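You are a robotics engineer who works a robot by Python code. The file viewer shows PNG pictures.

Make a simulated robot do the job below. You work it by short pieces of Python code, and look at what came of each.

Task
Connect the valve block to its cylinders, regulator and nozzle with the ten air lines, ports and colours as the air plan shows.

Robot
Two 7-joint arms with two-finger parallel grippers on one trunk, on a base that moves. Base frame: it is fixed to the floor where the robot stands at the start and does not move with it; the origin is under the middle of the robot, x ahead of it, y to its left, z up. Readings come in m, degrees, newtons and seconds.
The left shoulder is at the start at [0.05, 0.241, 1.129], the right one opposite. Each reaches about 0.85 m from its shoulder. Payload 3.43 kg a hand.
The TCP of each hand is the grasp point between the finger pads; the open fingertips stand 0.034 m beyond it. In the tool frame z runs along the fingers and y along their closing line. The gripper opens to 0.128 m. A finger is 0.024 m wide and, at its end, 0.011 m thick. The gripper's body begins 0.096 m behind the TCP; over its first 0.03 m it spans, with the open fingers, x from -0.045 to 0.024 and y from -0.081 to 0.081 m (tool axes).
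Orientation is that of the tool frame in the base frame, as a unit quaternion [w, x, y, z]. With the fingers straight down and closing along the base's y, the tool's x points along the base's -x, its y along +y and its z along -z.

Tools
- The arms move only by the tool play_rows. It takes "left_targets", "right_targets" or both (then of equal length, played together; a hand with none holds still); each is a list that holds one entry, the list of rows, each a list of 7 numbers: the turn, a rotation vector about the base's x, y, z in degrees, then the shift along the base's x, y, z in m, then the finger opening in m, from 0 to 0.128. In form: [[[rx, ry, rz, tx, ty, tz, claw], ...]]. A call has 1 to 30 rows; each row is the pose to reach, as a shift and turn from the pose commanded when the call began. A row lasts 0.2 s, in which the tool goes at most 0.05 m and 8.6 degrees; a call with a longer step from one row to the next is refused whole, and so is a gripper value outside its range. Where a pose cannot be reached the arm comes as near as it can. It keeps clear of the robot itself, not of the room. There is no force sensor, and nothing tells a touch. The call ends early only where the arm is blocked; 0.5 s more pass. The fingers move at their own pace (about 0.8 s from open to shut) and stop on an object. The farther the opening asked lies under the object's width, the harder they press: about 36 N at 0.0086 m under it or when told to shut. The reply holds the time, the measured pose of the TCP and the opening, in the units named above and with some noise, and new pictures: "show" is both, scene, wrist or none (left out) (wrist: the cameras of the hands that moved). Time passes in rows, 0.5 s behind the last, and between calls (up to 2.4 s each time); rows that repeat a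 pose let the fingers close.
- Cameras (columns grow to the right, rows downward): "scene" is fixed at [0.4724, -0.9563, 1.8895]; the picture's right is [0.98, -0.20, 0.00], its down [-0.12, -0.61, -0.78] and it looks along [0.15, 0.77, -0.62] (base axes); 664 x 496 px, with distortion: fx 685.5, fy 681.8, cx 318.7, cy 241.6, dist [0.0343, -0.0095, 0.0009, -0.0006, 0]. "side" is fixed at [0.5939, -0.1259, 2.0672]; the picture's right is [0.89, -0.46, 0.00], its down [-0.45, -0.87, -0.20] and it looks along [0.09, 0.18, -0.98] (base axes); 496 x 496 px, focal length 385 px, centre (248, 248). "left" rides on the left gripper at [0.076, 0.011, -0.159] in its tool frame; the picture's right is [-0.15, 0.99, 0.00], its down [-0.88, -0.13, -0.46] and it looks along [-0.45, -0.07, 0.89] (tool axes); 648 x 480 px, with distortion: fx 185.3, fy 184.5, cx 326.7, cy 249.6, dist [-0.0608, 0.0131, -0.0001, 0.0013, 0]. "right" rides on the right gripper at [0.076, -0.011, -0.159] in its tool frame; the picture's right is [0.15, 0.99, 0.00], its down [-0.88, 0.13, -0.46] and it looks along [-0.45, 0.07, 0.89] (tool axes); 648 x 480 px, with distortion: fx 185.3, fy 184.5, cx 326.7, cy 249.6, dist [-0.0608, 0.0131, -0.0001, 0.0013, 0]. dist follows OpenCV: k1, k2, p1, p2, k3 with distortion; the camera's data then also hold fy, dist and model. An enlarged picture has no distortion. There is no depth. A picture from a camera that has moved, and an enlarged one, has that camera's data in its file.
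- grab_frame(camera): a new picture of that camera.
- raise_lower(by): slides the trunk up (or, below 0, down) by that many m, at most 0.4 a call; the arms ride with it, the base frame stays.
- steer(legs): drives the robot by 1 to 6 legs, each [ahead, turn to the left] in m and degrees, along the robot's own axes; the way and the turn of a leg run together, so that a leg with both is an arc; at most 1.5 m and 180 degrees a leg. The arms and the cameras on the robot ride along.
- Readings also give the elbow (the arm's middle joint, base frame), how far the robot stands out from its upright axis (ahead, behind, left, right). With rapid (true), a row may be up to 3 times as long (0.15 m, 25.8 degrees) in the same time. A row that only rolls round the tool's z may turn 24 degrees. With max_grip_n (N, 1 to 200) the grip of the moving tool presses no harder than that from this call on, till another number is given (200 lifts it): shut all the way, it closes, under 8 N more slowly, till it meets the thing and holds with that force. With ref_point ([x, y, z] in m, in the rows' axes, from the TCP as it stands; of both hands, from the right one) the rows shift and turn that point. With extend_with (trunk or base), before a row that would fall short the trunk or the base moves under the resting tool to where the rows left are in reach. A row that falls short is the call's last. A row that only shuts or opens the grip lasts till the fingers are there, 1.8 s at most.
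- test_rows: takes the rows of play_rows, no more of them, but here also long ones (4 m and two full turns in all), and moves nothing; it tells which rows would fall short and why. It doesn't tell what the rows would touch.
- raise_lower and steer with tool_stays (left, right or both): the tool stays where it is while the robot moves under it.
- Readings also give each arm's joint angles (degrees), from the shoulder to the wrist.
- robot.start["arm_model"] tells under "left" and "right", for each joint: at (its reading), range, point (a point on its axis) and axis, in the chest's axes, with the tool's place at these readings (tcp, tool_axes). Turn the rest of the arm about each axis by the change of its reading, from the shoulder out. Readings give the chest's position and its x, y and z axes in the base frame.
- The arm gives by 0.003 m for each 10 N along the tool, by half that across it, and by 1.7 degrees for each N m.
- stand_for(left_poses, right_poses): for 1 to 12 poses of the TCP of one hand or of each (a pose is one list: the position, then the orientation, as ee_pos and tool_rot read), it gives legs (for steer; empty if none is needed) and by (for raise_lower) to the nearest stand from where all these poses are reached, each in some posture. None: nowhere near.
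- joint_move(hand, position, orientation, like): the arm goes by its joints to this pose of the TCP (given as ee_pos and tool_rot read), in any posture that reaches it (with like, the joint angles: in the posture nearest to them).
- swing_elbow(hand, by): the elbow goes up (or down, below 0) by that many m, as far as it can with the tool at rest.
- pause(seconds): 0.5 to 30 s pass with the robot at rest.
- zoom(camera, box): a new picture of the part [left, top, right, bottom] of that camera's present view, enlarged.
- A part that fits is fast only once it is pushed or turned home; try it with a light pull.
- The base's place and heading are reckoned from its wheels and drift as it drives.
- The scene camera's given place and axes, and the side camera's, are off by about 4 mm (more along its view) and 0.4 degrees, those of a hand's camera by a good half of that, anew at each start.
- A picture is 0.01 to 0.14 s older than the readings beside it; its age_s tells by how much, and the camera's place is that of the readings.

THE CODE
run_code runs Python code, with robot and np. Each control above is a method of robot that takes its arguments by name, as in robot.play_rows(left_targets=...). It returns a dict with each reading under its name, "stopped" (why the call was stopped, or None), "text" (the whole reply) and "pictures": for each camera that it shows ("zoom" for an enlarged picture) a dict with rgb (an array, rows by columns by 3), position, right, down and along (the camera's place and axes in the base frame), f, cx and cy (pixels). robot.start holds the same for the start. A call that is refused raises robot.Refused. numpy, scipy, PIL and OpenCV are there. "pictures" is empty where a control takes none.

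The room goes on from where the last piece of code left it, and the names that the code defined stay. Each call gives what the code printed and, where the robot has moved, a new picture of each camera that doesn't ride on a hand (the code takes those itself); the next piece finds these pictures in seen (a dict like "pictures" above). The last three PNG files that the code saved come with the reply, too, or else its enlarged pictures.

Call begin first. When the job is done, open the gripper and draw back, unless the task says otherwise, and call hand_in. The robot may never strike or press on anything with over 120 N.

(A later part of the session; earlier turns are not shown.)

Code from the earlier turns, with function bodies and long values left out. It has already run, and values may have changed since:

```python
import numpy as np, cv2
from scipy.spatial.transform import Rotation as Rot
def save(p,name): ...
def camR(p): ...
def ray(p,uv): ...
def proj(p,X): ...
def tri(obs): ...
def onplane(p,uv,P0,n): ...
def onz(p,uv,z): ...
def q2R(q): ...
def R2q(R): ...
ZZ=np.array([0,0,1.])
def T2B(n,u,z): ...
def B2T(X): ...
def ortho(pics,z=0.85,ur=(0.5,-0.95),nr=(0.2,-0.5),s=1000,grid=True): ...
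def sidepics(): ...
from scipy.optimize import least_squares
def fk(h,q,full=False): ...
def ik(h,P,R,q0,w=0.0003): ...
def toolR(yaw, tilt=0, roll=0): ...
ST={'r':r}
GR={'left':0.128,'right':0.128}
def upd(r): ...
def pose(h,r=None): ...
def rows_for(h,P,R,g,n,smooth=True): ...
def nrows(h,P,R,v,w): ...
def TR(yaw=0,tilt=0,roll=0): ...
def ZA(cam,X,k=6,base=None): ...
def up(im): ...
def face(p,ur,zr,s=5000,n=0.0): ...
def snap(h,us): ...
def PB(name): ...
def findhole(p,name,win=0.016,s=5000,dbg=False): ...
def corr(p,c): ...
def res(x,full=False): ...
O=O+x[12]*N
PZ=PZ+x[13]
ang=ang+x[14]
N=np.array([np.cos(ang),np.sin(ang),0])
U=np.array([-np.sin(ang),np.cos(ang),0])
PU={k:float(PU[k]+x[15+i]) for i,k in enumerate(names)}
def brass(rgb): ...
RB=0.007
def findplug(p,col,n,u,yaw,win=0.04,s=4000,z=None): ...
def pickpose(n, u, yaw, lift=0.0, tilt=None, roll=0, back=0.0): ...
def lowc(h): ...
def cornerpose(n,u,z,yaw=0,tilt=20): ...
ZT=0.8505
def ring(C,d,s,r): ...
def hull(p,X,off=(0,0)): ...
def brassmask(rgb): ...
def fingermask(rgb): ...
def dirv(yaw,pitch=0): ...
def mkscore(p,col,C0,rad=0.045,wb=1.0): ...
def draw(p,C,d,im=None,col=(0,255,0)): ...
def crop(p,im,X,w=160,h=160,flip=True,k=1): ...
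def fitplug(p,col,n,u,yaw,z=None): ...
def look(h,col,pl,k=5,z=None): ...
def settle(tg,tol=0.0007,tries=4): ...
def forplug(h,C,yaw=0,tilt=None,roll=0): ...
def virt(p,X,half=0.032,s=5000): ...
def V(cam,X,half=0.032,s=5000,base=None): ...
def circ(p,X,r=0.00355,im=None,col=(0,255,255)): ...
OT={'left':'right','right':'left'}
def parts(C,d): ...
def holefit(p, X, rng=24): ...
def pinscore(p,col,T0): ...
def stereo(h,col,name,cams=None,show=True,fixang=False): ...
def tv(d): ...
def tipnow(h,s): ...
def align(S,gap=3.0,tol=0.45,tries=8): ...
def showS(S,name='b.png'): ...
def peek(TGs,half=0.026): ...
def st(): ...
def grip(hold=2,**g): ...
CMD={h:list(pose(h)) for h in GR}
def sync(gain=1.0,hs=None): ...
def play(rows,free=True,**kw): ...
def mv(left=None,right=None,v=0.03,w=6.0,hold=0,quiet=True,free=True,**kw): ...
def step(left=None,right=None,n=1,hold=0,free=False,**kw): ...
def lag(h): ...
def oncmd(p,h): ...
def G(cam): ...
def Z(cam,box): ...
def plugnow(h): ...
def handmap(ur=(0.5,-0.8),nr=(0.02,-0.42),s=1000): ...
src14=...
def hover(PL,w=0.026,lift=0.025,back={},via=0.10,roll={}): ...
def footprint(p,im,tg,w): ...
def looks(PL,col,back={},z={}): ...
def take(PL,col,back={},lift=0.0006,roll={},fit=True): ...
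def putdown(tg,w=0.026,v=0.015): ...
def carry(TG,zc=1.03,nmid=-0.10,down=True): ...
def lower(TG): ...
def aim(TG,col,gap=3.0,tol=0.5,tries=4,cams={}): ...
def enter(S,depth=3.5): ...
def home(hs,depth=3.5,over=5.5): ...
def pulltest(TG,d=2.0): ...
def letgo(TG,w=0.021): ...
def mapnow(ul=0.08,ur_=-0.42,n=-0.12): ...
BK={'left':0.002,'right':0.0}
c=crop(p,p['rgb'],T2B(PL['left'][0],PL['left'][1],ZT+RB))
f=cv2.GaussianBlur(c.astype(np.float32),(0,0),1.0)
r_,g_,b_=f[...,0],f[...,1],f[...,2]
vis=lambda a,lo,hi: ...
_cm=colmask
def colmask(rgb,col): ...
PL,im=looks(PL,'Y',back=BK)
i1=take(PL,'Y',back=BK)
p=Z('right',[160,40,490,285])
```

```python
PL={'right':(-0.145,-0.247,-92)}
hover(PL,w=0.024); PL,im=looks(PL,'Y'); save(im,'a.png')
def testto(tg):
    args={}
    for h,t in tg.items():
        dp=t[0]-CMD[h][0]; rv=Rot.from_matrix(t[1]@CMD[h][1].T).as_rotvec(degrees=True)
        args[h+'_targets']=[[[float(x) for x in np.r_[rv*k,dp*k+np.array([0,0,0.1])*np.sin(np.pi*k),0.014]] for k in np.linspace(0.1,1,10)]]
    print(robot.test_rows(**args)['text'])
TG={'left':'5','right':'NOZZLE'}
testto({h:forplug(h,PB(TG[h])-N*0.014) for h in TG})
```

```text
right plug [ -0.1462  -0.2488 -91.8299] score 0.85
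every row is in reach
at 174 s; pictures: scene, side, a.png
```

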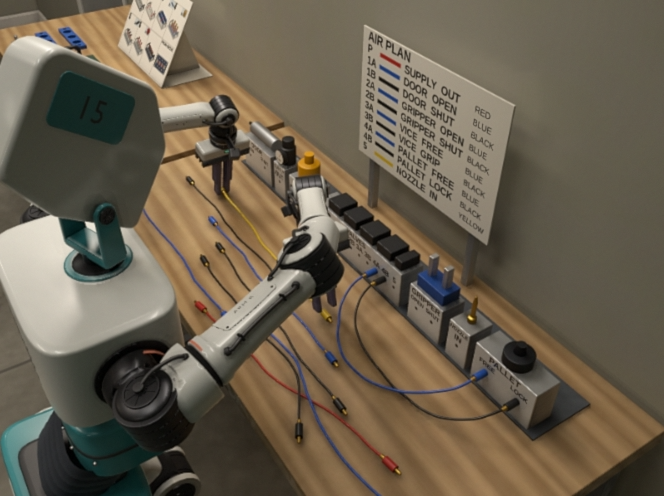

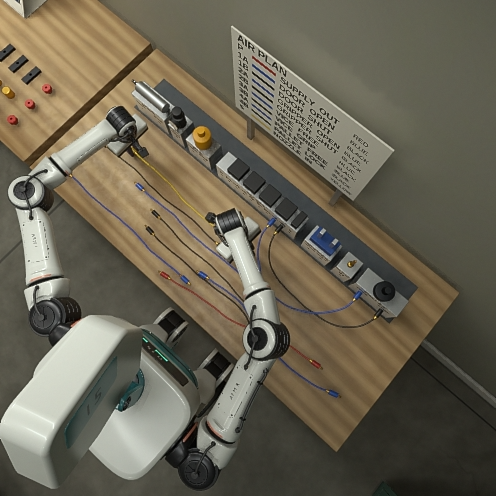

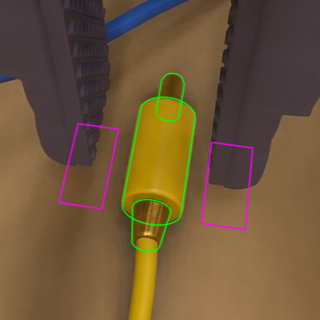

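```python
i1=take(PL,'Y'); save(i1,'a.png')
carry(TG,zc=1.05)
S=aim(TG,'Y',tries=3)
```

```text
down lag {'right': [0.5, -0.5, 1.6]}
right w 0.0135 IH [-0.1 -0.8 30.2] score 0.66
left T [-0.0454 -0.2911  0.9286] err [-0.4  0.1 -0.5] w 0.0132 q [  96   -3  -95   53  -92   82 -124]
right T [-0.0409 -0.4914  0.9287] err [-0.1  0.1 -0.2] w 0.0135 q [ 105   36 -108   79  -85   73 -138]
left 5 tip-hole n,u,z [-8.9 -0.8 -2.6] yaw,pitch [-0.1 -2.4] dv [-0.7 -0.8 -2.4] sc [1.06, -0.13] holes [(0.99, [-0.9, -0.6]), (0.96, [0.4, 1.1])]
right NOZZLE tip-hole n,u,z [-7.8  0.5 -0.6] yaw,pitch [ 0.1 -2.6] dv [ 0.2  0.4 -0.5] sc [1.14, 0.31] holes [(0.98, [0.8, 0.8]), (1.0, [-0.1, -0.9])]
left 5 tip-hole n,u,z [-3.   0.3  0.7] yaw,pitch [-0.1 -1.1] dv [-0.7 -0.5 -1.7] sc [1.08, 0.0] holes [(0.8, [-0.7, -0.5]), (0.94, [0.4, 0.6])]
right NOZZLE tip-hole n,u,z [-2.9 -0.3  0. ] yaw,pitch [ 0.1 -0.3] dv [ 0.3  0.1 -0.5] sc [1.14, 0.34] holes [(0.85, [0.4, 0.3]), (0.99, [0.2, -0.5])]
left 5 tip-hole n,u,z [-3.4 -0.3  0. ] yaw,pitch [-0.1 -1.1] dv [-1.1 -0.8 -1.7] sc [1.04, 0.02] holes [(0.87, [-1.0, -0.8]), (0.95, [0.1, 0.7])]
at 192 s; pictures: scene, side, a.png, b.png
```

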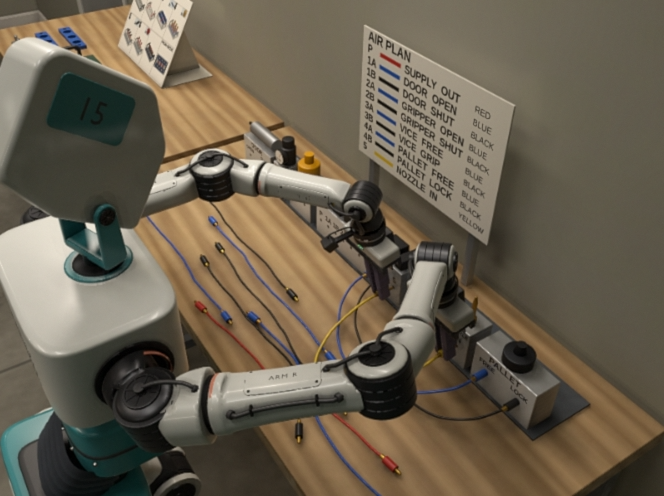

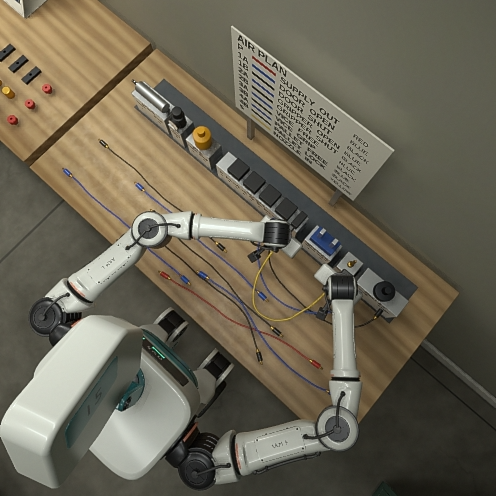

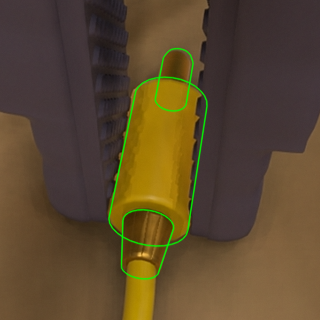

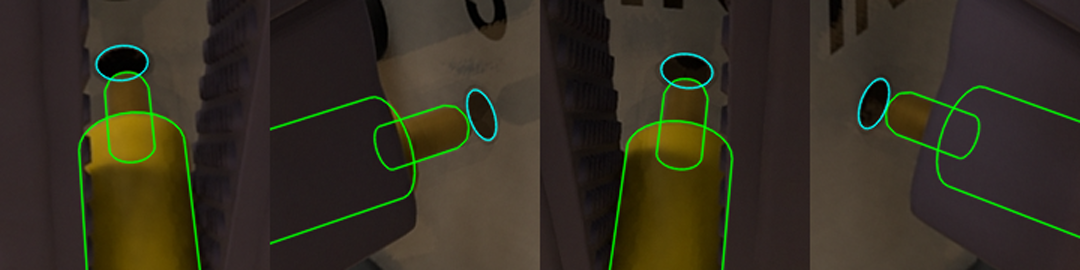

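```python
def finish(S,TG):
    enter(S); i1=peek(TG)
    if min(lag(h)[0] for h in TG)<-2.6: save(i1,'a.png'); raise RuntimeError('entry doubtful')
    home(['right','left']); i2=pulltest(TG); save(np.vstack([i1,i2]),'a.png')
finish(S,TG)
```

```text
entered, lag {'left': [-2.4, -0.7, -0.9], 'right': [-2.2, 0.3, 0.7]}
right lag at 12 [-2.8 -0.1  0.3] pushed [-5.1  0.7  1.4] eased [0.  0.7 1. ] w 0.0135
left lag at 12 [-6.  -0.6  0.2] pushed [-5.2  0.4 -0.5] eased [-0.1  0.6 -0.9] w 0.0132
pull lag {'left': [1.4, 0.6, 0.1], 'right': [1.8, 0.6, 0.9]}
at 201 s; pictures: scene, side, a.png
```

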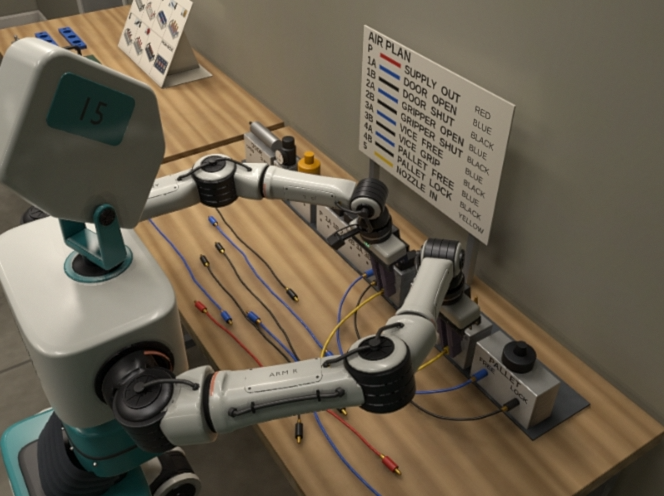

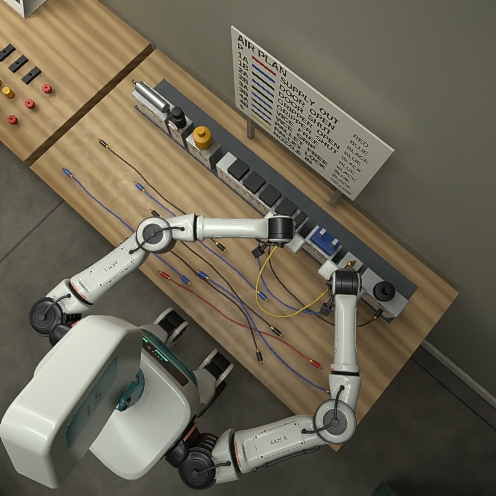

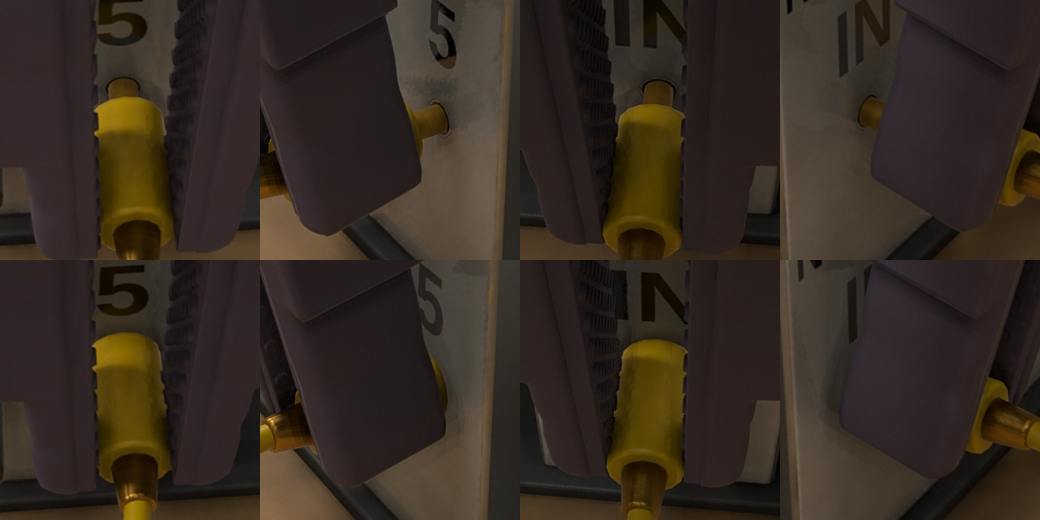

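```python
i1=letgo(TG); save(i1,'a.png')
mv(left=(T2B(-0.12,-0.02,1.06),TR(0,8),0.03))
mv(right=(T2B(-0.08,-0.50,1.08),TR(-60,5),0.10))
mv(right=(T2B(-0.015,-0.50,1.08),TR(-90,5),0.10),quiet=False)
print(B2T(G('right')['position']))
def inspect(cam,nms,half=0.022):
    b=G(cam); ims=[]
    for nm in nms:
        im=V(cam,PB(nm)-N*0.010,half,base=b)['rgb']; cv2.putText(im,nm,(3,14),0,0.45,(255,255,255),1); ims.append(im)
    return np.hstack(ims)
save(inspect('right',['4A','4B','5','NOZZLE','PAL FREE','PAL LOCK']),'b.png')
```

```text
open [0.0212, 0.0215]
right T [-0.0149 -0.4998  1.0799] err [ 0.4  0.6 -0.3] w 0.1005 q [ 112    9 -111   24  -70  104  -77]
[-0.0264 -0.4099  1.2293]
at 211 s; pictures: scene, side, a.png, b.png
```

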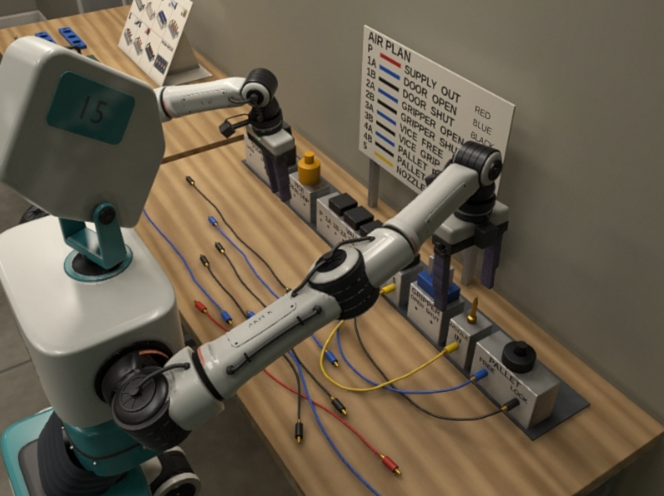

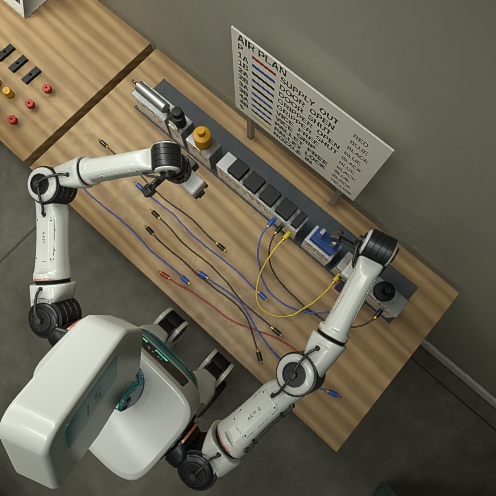

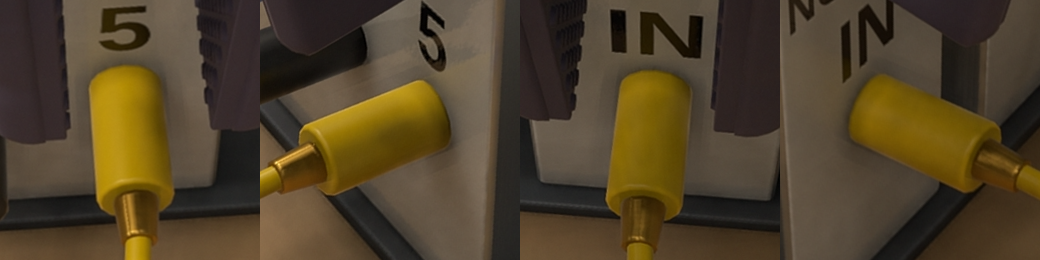

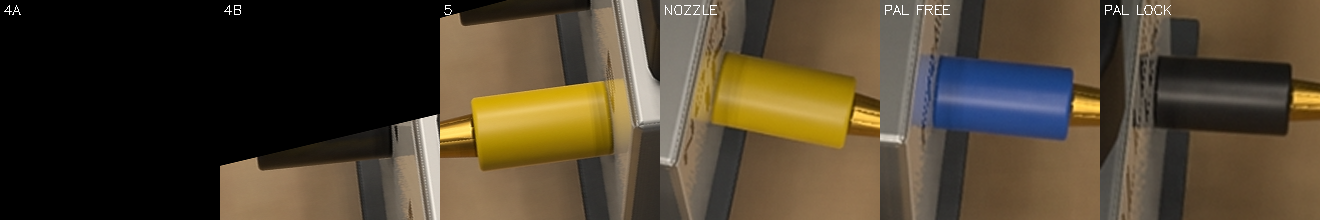

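```python
mv(right=(T2B(-0.12,-0.48,1.08),TR(-45,8),0.03))
mv(left=(T2B(-0.2,-0.04,1.08),TR(0,8),0.03),right=(T2B(-0.2,-0.48,1.08),TR(0,8),0.03))
r=upd(robot.steer(legs=[[-0.13,0],[0,80],[0.186,0],[0,-80]])); print(r['stopped'])
b=r['robot x, y, heading']; print(B2T([b[0],b[1],0]),b[2]-np.degrees(ang),B2T(r['chest position']))
sync(1.0)
```

```text
None
[-0.7354 -0.0813  0.    ] -0.3537398752350782 [-0.7367 -0.0809  1.1283]
at 225 s; pictures: scene, side
```

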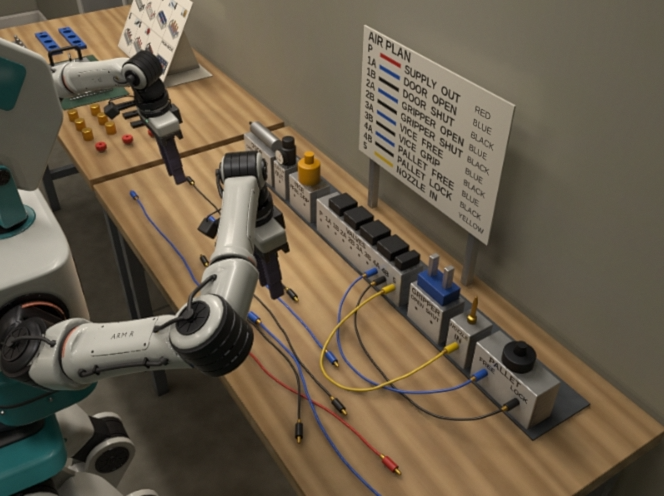

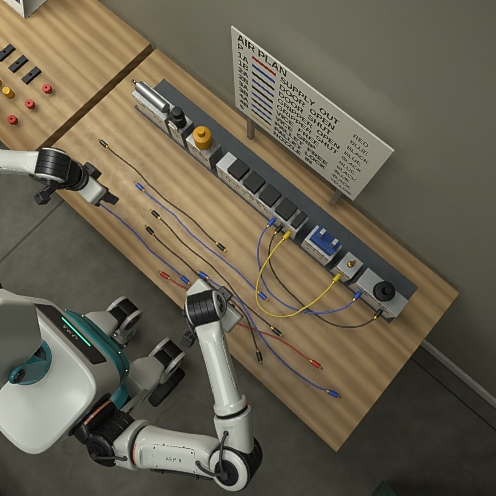

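```python
r=upd(robot.steer(legs=[[0.088,0.3]])); print(r['stopped']); upd(robot.pause(seconds=0.5)); sync(1.0)
b=r['robot x, y, heading']; print(B2T([b[0],b[1],0]),b[2]-np.degrees(ang))
DONE={'4A','4B','5','NOZZLE','PAL FREE','PAL LOCK'}
src17=r'''
def reloc(poses,apply=True):
    global O,N,U,ang
    ob=[]
    for n,ul,ur_,z,tilt in poses:
        mv(left=(T2B(n,ul,z),TR(0,tilt),0.11),right=(T2B(n,ur_,z),TR(0,tilt),0.11),hold=1)
        for h,u in (('left',ul),('right',ur_)):
            for p in snap(h,[u+0.17,u,u-0.17]):
                for nm in PU:
                    if nm in DONE: continue
                    f=findhole(p,nm)
                    if f is not None: ob.append((p,nm,f[0],h))
    def res(x):
        a=ang+x[3]; u_=np.array([-np.sin(a),np.cos(a),0]); out=[]
        for p,nm,uv,h in ob:
            X=O+x[0]*N+x[1]*U+PU[nm]*u_+(PZ+x[2])*ZZ; out.append((proj(p,X)-uv)*((X-p['position'])@p['along'])/p['f']*1e3)
        return np.r_[np.ravel(out),x[2]*3000]
    s=least_squares(res,np.zeros(4),loss='soft_l1',f_scale=0.5,x_scale=1e-3); x=s.x
    print('reloc',len(ob),'obs; dn,du,dz',np.round(x[:3]*1e3,1),'dyaw %.2f'%np.degrees(x[3]),'median res %.2f'%np.median(np.abs(s.fun)),sorted({o[1] for o in ob}))
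    if apply:
        O=O+x[0]*N+x[1]*U; ang=ang+x[3]; N=np.array([np.cos(ang),np.sin(ang),0]); U=np.array([-np.sin(ang),np.cos(ang),0])
'''
exec(src17); open('h17.py','w').write(src17)
reloc([(-0.13,0.18,-0.22,1.03,20)])
reloc([(-0.10,0.24,-0.16,0.99,20),(-0.08,0.14,-0.28,0.99,13)])
mapnow(0.2,-0.32)
```

```text
None
[-0.6535 -0.0811  0.    ] 0.4462601247649225
reloc 21 obs; dn,du,dz [0.4 0.1 2.4] dyaw 0.04 median res 0.62 ['1A', '1B', '2A', '2B', '3A', '3B', 'DOOR OPEN', 'GRIP SHUT', 'P', 'SUPPLY', 'VICE FREE', 'VICE GRIP']
reloc 38 obs; dn,du,dz [1.1 0.2 0.6] dyaw 0.08 median res 0.39 ['1A', '1B', '2A', '2B', '3A', '3B', 'DOOR OPEN', 'DOOR SHUT', 'GRIP OPEN', 'GRIP SHUT', 'P', 'SUPPLY', 'VICE FREE', 'VICE GRIP']
at 232 s; pictures: scene, side, m.png
```

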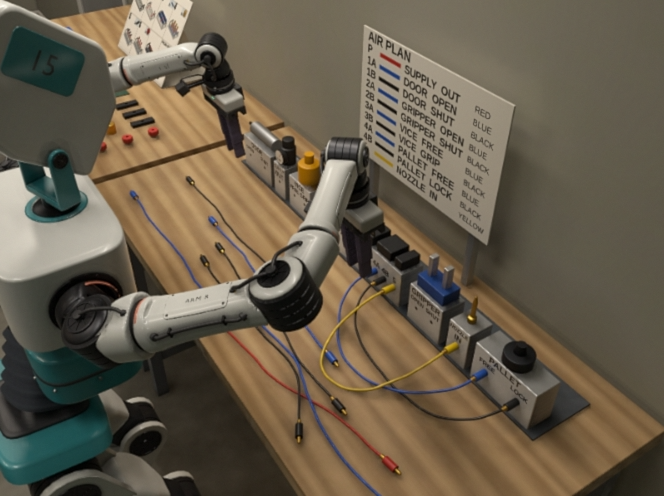

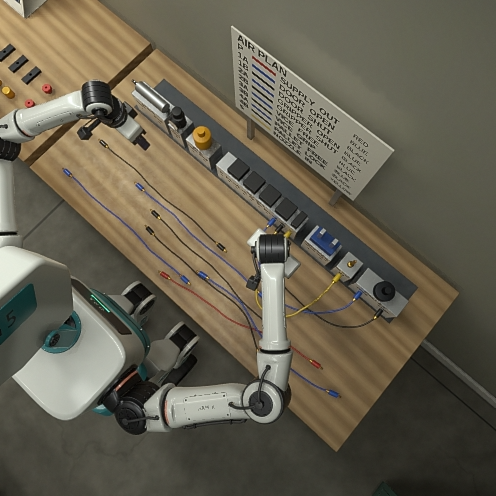

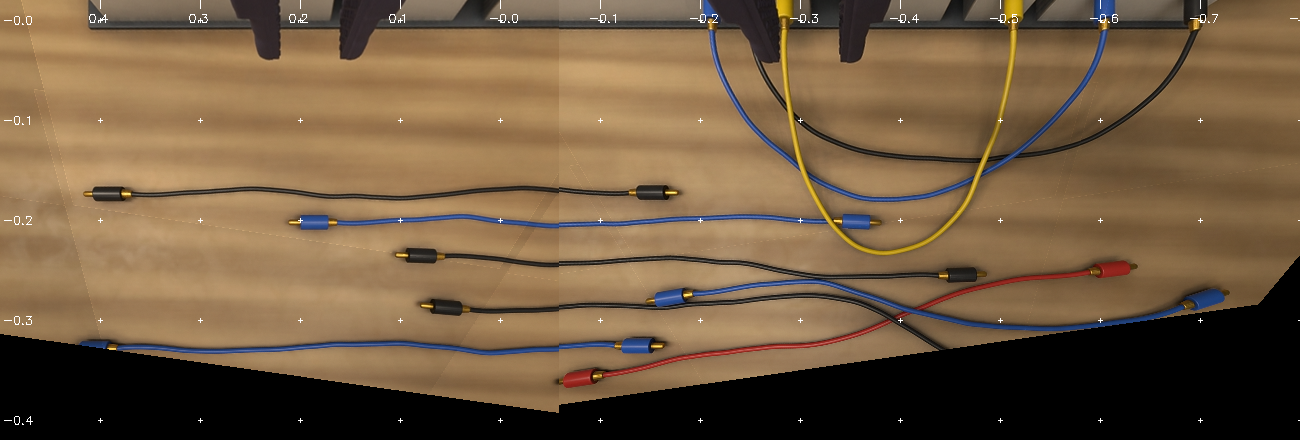

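```python
DONE|=set()
BK={'left':0.002,'right':0.001}
PL={'left':(-0.173,0.392,90),'right':(-0.172,-0.152,-90)}
hover(PL,w=0.023,back=BK); PL,im=looks(PL,'K',back=BK); save(im,'a.png')
```

```text
left plug [-0.172   0.3899 89.753 ] score 0.45
right plug [ -0.1733  -0.152  -90.2781] score 0.63
at 237 s; pictures: scene, side, a.png
```

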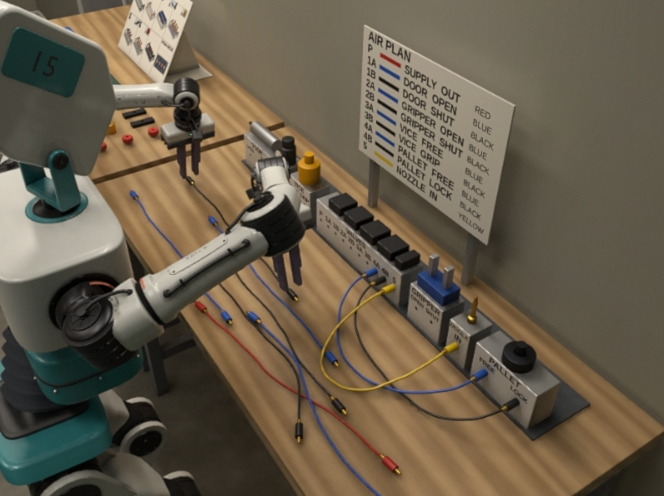

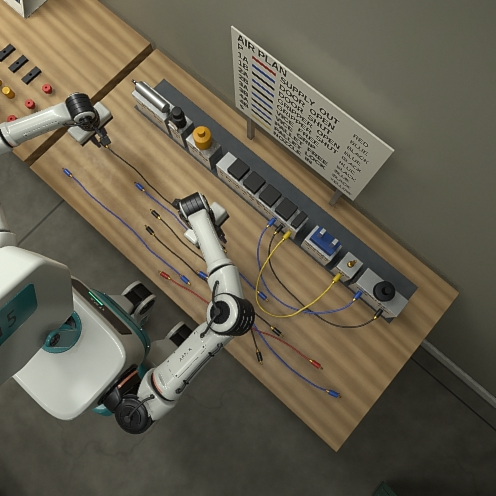

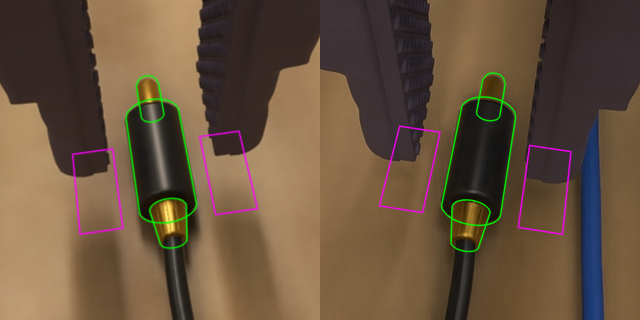

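```python
i1=take(PL,'K',back=BK,lift=-0.0003); save(i1,'a.png')
assert all(0.0125<ST['r'][h+'_gripper_width']<0.0145 for h in PL)
TG={'left':'DOOR SHUT','right':'1B'}
carry(TG,zc=1.02)
S=aim(TG,'K',tries=3)
```

```text
down lag {'left': [-1.4, 0.2, 0.4], 'right': [-0.2, -0.1, -0.7]}
left w 0.0135 IH [-4.9 10.8 30.4] score 0.61
right w 0.0136 IH [-3.3 -1.3 30. ] score 0.74
left T [-0.0458  0.2791  0.928 ] err [-0.6  0.3  0.4] w 0.0136 q [  97   48  -95   72  -90   80 -156]
right T [-0.0443 -0.0665  0.928 ] err [-0.8  0.2  0.2] w 0.0136 q [ 102   -2 -106   52  -81   76 -127]
left DOOR SHUT tip-hole n,u,z [-7.3  0.1 -1.8] yaw,pitch [-0.1 -1.4] dv [ 0.9 -0.  -2. ] sc [1.1, 0.99] holes [(0.99, [-0.5, 0.4]), (0.92, [0.4, 0.7])]
right 1B tip-hole n,u,z [-8.6 -0.3 -0.3] yaw,pitch [-0.  -1.8] dv [-0.3 -0.4 -0.4] sc [1.12, 0.85] holes [(0.99, [-0.2, 0.4]), (0.97, [0.6, 0.9])]
left DOOR SHUT tip-hole n,u,z [-3.5  0.3  1.4] yaw,pitch [0.1 0.8] dv [ 0.4  0.2 -0.5] sc [1.1, 1.01] holes [(0.79, [0.2, 0.3]), (0.92, [1.1, 0.6])]
right 1B tip-hole n,u,z [-3.9 -0.2  0.1] yaw,pitch [-0.  1.] dv [-1.2 -0.5 -0.3] sc [1.13, 0.86] holes [(0.94, [-0.3, -0.7]), (0.98, [0.7, 1.4])]
left DOOR SHUT tip-hole n,u,z [-3.1 -0.2  0.4] yaw,pitch [0. 1.] dv [ 0.3 -0.  -0.2] sc [1.13, 1.0] holes [(0.84, [-0.1, 0.5]), (0.93, [0.5, 0.7])]
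at 252 s; pictures: scene, side, a.png, b.png
```

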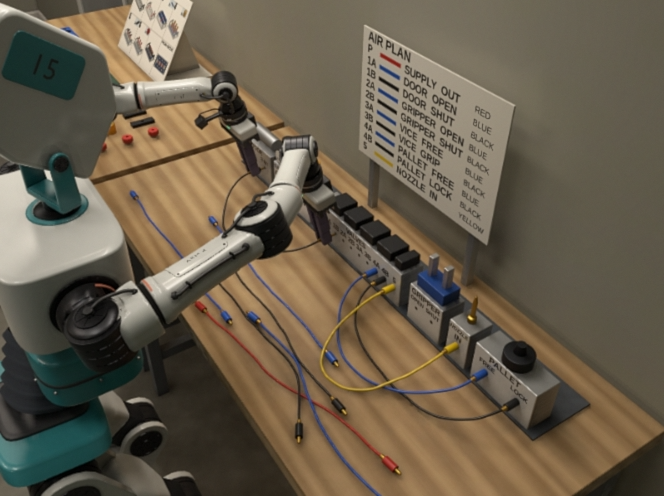

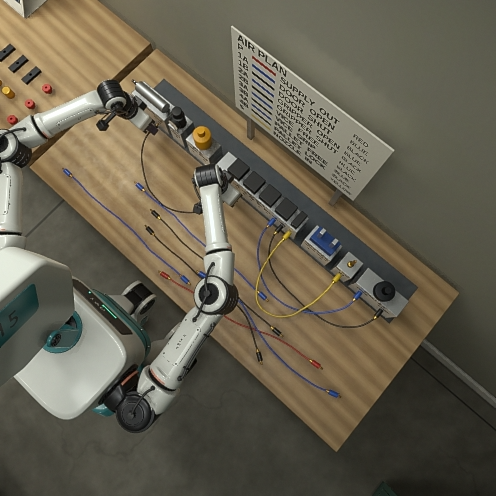

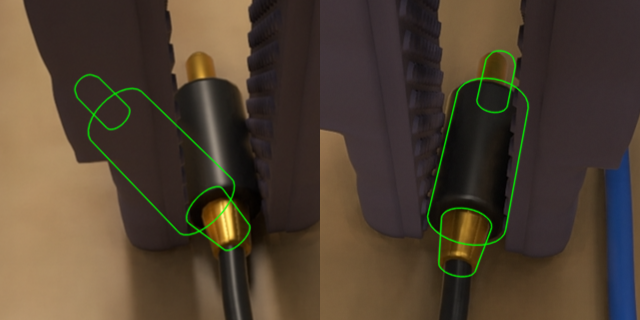

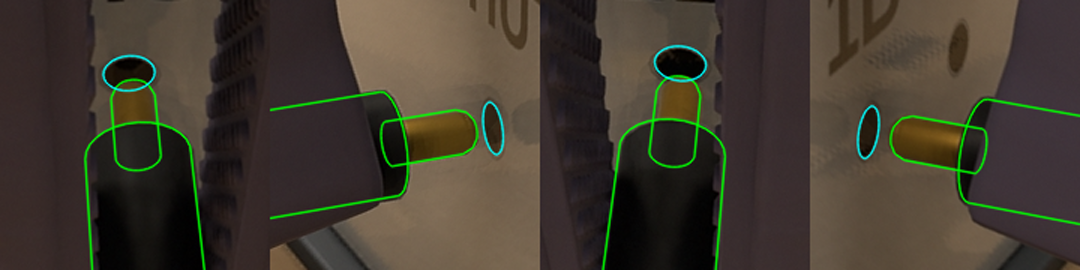

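```python
finish(S,TG)
src14=src14.replace("if fit: g,s=fitplug(p,col,*PL[h])","""if fit:
            sc=mkscore(p,col,C,0.05); dd=dirv(PL[h][2]); ss=[(sc(C+dd*a/1e3+np.cross(ZZ,dd)*b/1e3,dd),a,b) for a in np.arange(-5,5.1,0.5) for b in (-1,0,1)]
            s,a,b=max(ss); g=tuple(B2T(C+dd*a/1e3+np.cross(ZZ,dd)*b/1e3)[:2])+(PL[h][2],)""").replace("lift=0.0006","lift=-0.0003")
exec(src14); open('h14.py','w').write(src14)
```

```text
entered, lag {'left': [-0.7, 0.4, 0.3], 'right': [-1.1, -0.6, -0.4]}
right lag at 12 [-4.7  0.6  0.2] pushed [-6.1 -0.3  0.6] eased [-1.2 -0.5  0.2] w 0.0136
left lag at 12 [-3.4  0.8  1.4] pushed [-5.4  0.8  1.4] eased [-0.4  0.5  1. ] w 0.0135
pull lag {'left': [1.7, -0.9, 1.1], 'right': [1.0, 0.2, 1.7]}
at 261 s; pictures: scene, side, a.png
```

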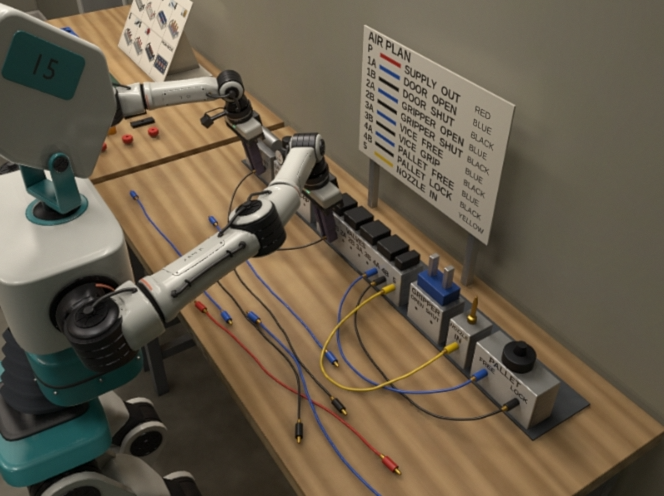

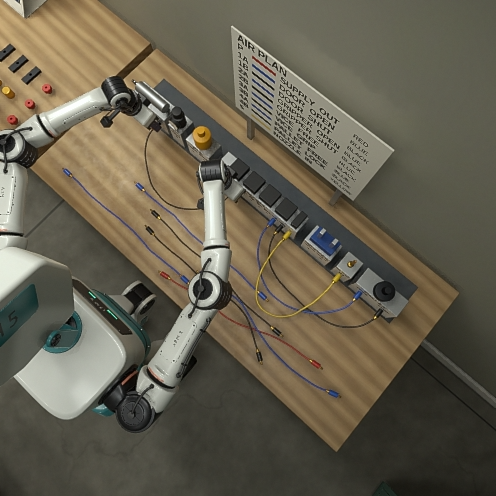

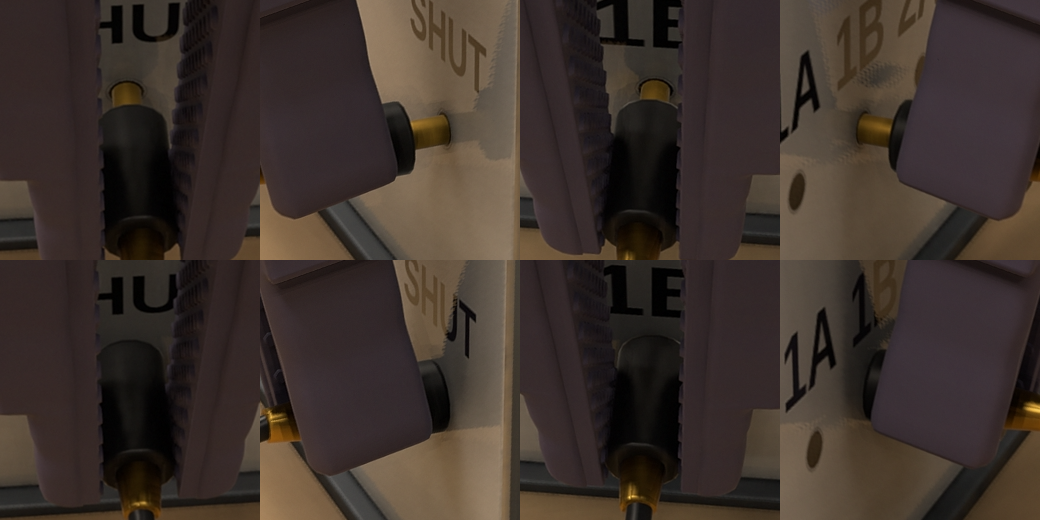

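```python
i1=letgo(TG); DONE|=set(TG.values())
PL={'left':(-0.202,0.186,90)}
mv(right=(T2B(-0.12,-0.25,1.04),TR(0,8),0.026))
hover(PL,w=0.024,back=BK); PL,im=looks(PL,'B',back=BK); save(i1,'a.png'); save(im,'b.png')
```

```text
open [0.0204, 0.0207]
left plug [-0.2009  0.1878 89.0783] score 0.72
at 271 s; pictures: scene, side, a.png, b.png
```

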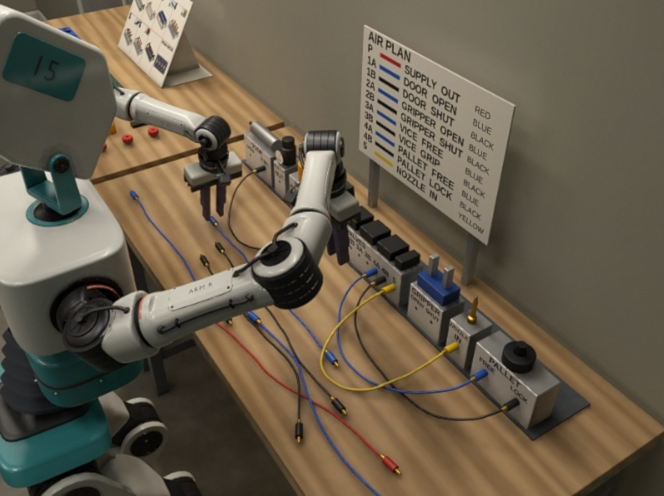

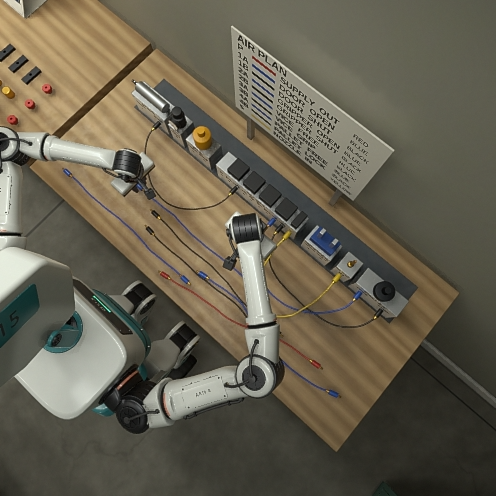

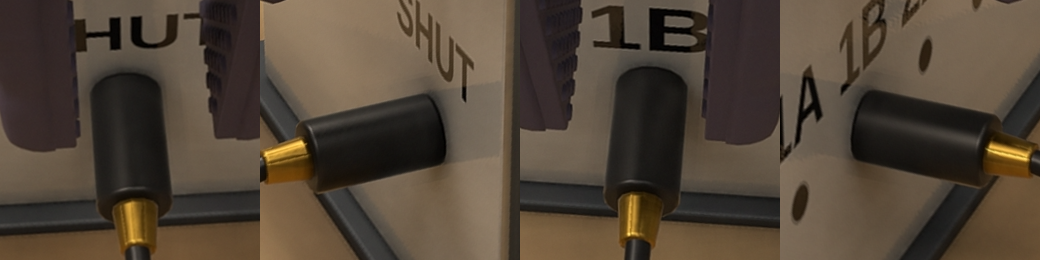

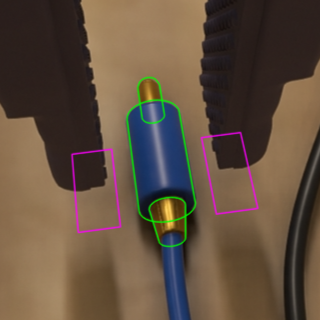

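```python
i1=take(PL,'B',back=BK)
mv(left=forplug('left',T2B(-0.202,0.20,ZT+RB+0.008),90),v=0.008,free=False)
mv(left=forplug('left',T2B(-0.202,0.36,ZT+RB+0.008),90),v=0.008,quiet=False)
p=Z('right',[160,40,490,285]); save(ortho([G('right'),p],z=ZT+0.005,ur=(0.0,-0.55),nr=(0.0,-0.32),s=1200),'b.png')
save(i1,'a.png')
```

```text
down lag {'left': [0.6, -1.2, -0.0]}
left w 0.0135 IH [-5.1 -0.  30.5] score 0.62
left T [-0.2017  0.348   0.8938] err [ 0.8 -0.5 -0.5] w 0.0134 q [ 100   67 -103  100  -98   93  -57]
at 279 s; pictures: scene, side, b.png, a.png
```

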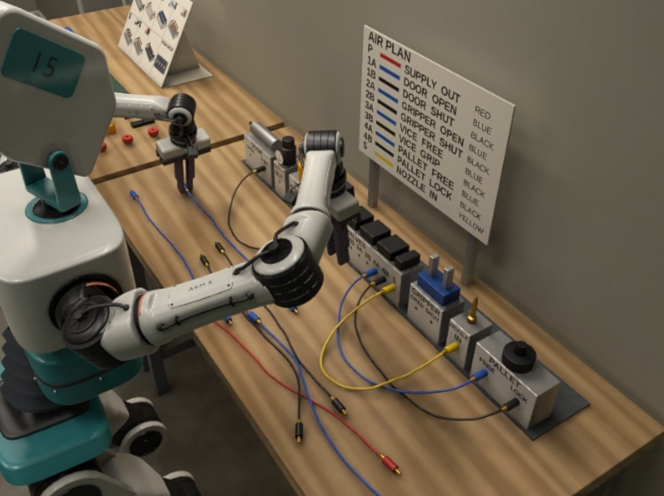

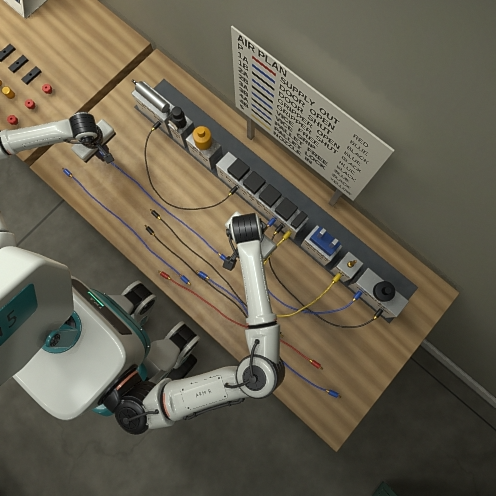

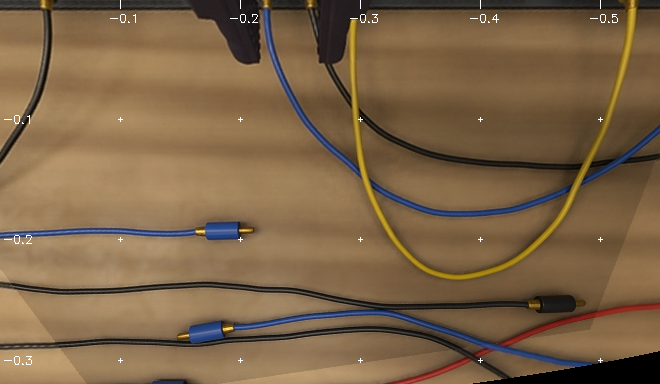

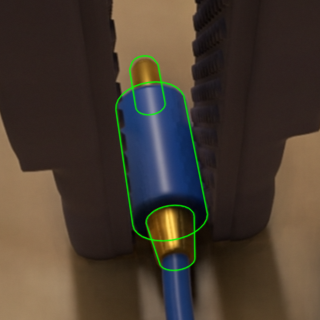

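```python
BK={'left':0.001,'right':0.001}
PL={'right':(-0.193,-0.185,-90)}
hover(PL,w=0.025,back=BK); PL,im=looks(PL,'B',back=BK)
i1=take(PL,'B',back=BK); save(np.hstack([im,i1]),'a.png')
assert all(0.0125<ST['r'][h+'_gripper_width']<0.0145 for h in GR)
TG={'left':'DOOR OPEN','right':'1A'}
carry(TG,zc=1.01)
S=aim(TG,'B',tries=3)
```

```text
right plug [ -0.1938  -0.1822 -88.3286] score 0.82
down lag {'right': [1.0, 2.0, 0.2]}
right w 0.0137 IH [-4.6  0.  30.3] score 0.68
left T [-0.0459  0.3571  0.9279] err [-0.1 -0.8  0.2] w 0.0134 q [  96   52  -94   63  -90   79 -169]
right T [-0.0455 -0.035   0.9275] err [-0.3 -0.8 -1.3] w 0.0138 q [  99   -9 -104   43  -83   78 -128]
left DOOR OPEN tip-hole n,u,z [-8.8 -2.4 -1.6] yaw,pitch [ 0.1 -3. ] dv [-0.7 -2.2 -1.6] sc [1.13, 0.92] holes [(0.73, [-2.1, -0.5]), (0.86, [-2.1, -0.6])]
right 1A tip-hole n,u,z [-6.7 -1.2 -0.8] yaw,pitch [ 0.  -1.3] dv [ 1.5 -0.9 -0.3] sc [1.24, 0.94] holes [(0.98, [-0.7, 1.2]), (0.89, [-0.7, -0.0])]
left DOOR OPEN tip-hole n,u,z [-3.3  0.4  0.7] yaw,pitch [0.1 0.4] dv [-1.  -1.8 -0.9] sc [1.16, 0.9] holes [(0.83, [-1.8, -1.0]), (0.86, [-1.1, -0.9])]
right 1A tip-hole n,u,z [-3.7  0.6 -1. ] yaw,pitch [ 0.  -1.3] dv [ 0.7 -0.3 -1.3] sc [1.18, 0.95] holes [(0.97, [0.1, 0.1]), (0.97, [-0.8, -0.0])]
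left DOOR OPEN tip-hole n,u,z [-3.5 -0.8 -0. ] yaw,pitch [ 0.1 -0. ] dv [-1.6 -2.5 -1. ] sc [1.1, 0.9] holes [(0.92, [-2.7, -1.3]), (0.87, [-0.7, -0.4])]
right 1A tip-hole n,u,z [-3.6 -0.1  1.2] yaw,pitch [-0.   0.4] dv [ 0.1 -0.4 -0.1] sc [1.2, 0.95] holes [(0.83, [0.1, -0.1]), (0.97, [-1.7, 0.1])]
at 299 s; pictures: scene, side, a.png, b.png
```

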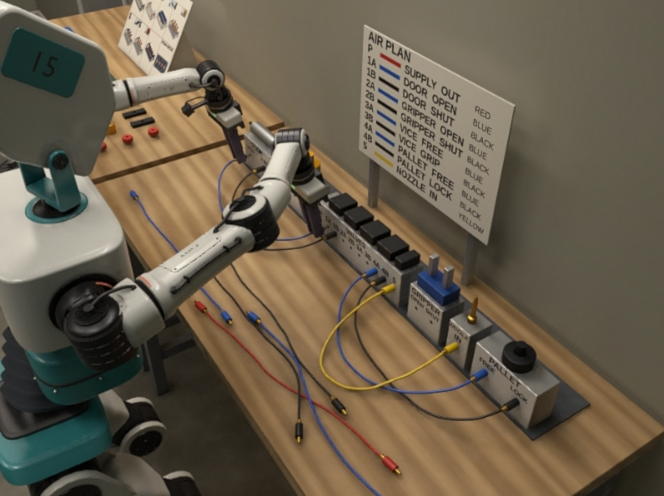

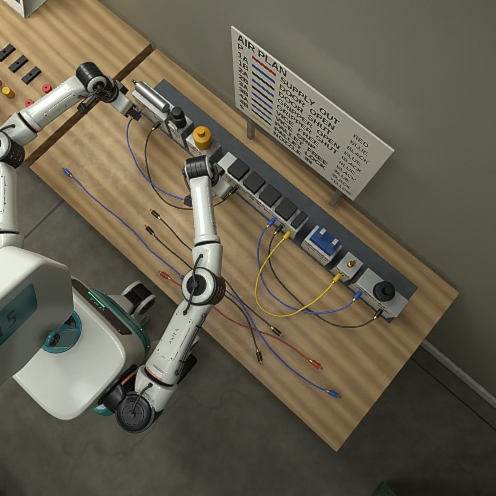

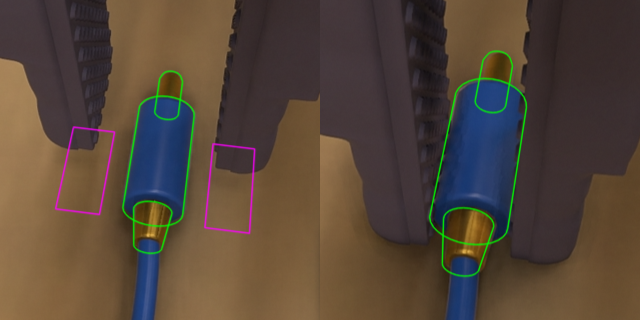

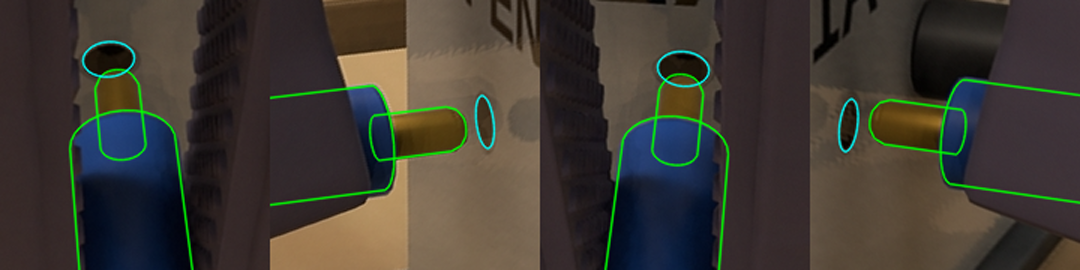

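```python
step(**{h:(0.5,-0.7*S[h]['e'][1],-0.7*S[h]['e'][2]) for h in TG})
S=aim(TG,'B',tries=1)
assert max(np.hypot(*S[h]['e'][1:]) for h in TG)<1.2
finish(S,TG)
```

```text
left DOOR OPEN tip-hole n,u,z [-2.2  0.   0.1] yaw,pitch [ 0.1 -0.6] dv [-0.7 -2.3 -0.9] sc [1.18, 0.89] holes [(0.79, [-2.2, -0.6]), (0.75, [-1.8, -0.9])]
right 1A tip-hole n,u,z [-2.4 -1.   0. ] yaw,pitch [0.1 0.2] dv [ 0.8 -1.4 -0.5] sc [1.22, 0.93] holes [(0.82, [-1.1, 0.2]), (0.97, [-0.4, 0.4])]
entered, lag {'left': [-0.5, -1.1, 0.9], 'right': [0.7, 1.1, -1.6]}
right lag at 12 [-4.5  0.1  0.5] pushed [-4.5  0.4 -0.1] eased [ 0.6  0.1 -0.6] w 0.0137
left lag at 12 [-4.7 -0.2  0. ] pushed [-6.  -1.7  0.8] eased [-0.8 -1.7  0.3] w 0.0134
pull lag {'left': [-0.7, -1.2, -0.4], 'right': [3.7, -0.2, -0.3]}
at 308 s; pictures: scene, side, b.png, a.png
```

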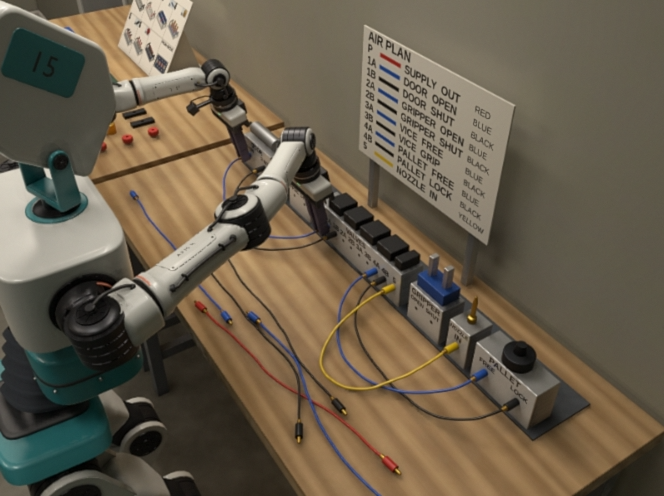

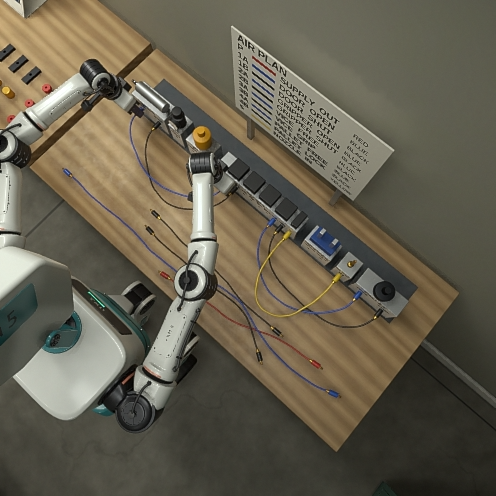

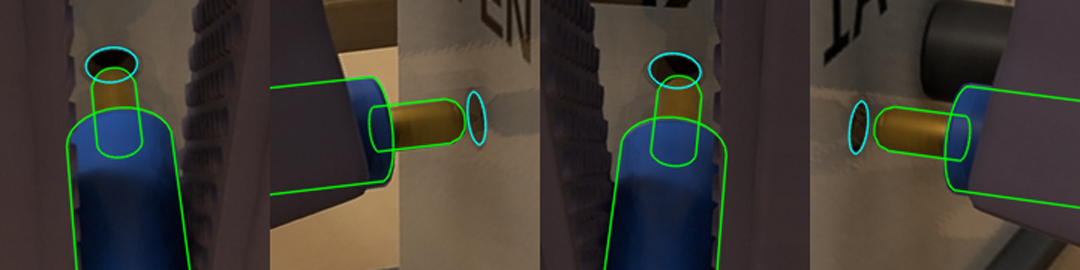

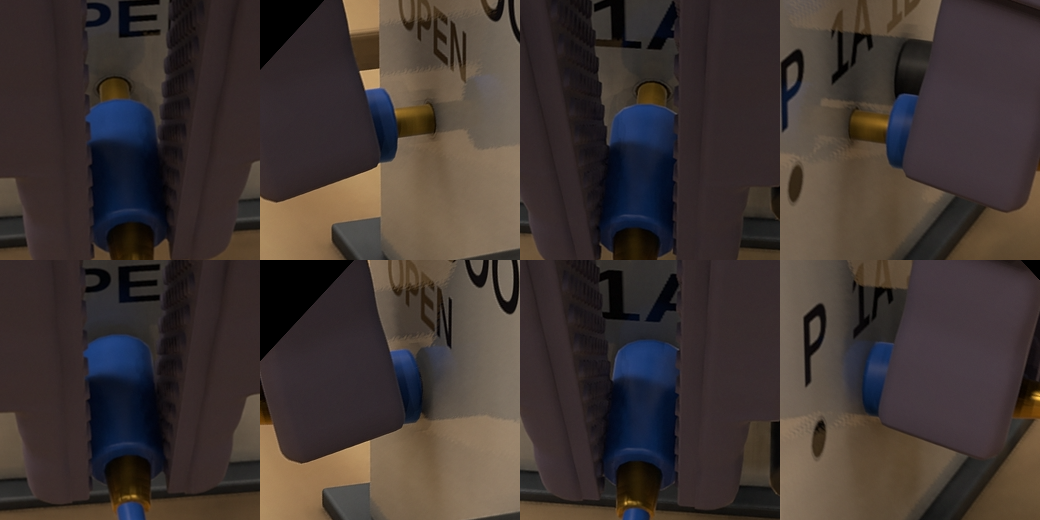

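```python
def close(h,nm): return V(OT[h],PB(nm)-N*0.004,0.016,10000)['rgb']
ims=[close('left','DOOR OPEN')]; print(lag('left'))
step(left=(6,0,0),n=4,hold=2); print(lag('left')); ims.append(close('left','DOOR OPEN'))
step(left=(-6,0,0),n=3); print(lag('left')); ims.append(close('left','DOOR OPEN'))
ims.append(close('right','1A'))
save(np.clip(np.hstack(ims)*1.4,0,255).astype(np.uint8),'a.png')
```

```text
[-3.  -1.2 -0.3]
[-7.7 -0.4  0.9]
[-2.  -0.5  0.4]
at 311 s; pictures: scene, side, a.png
```

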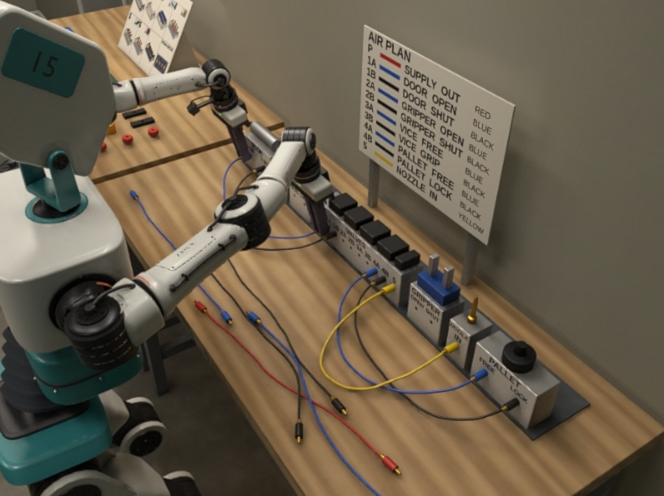

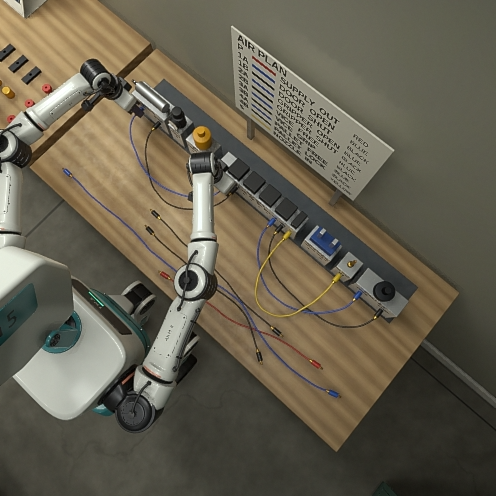

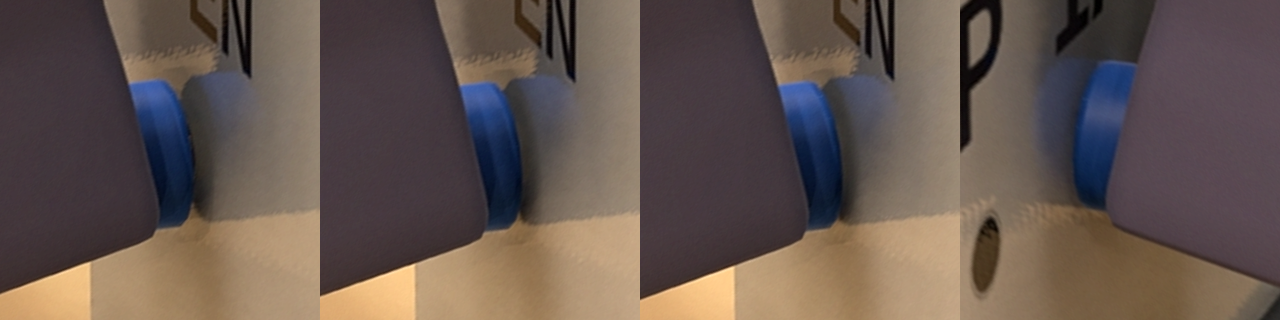

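```python
step(left=(0,-1,0.5)); ims=[close('left','DOOR OPEN')]; print(lag('left'))
step(left=(8,0,0),n=4,hold=2); print(lag('left')); ims.append(close('left','DOOR OPEN'))
step(left=(-8,0,0),n=3); print(lag('left')); ims.append(close('left','DOOR OPEN'))
step(left=(-4,0,0),n=3); print(lag('left')); ims.append(close('left','DOOR OPEN'))
step(left=(2.5,0,0),n=2); print(lag('left'))
save(np.clip(np.hstack(ims)*1.4,0,255).astype(np.uint8),'a.png')
```

```text
[-2.   0.5 -0.1]
[-7.6  0.8 -0.4]
[-1.7 -0.4 -1.6]
[ 0.   0.1 -0.3]
[-2.6  0.1 -0.1]
at 314 s; pictures: scene, side, a.png
```

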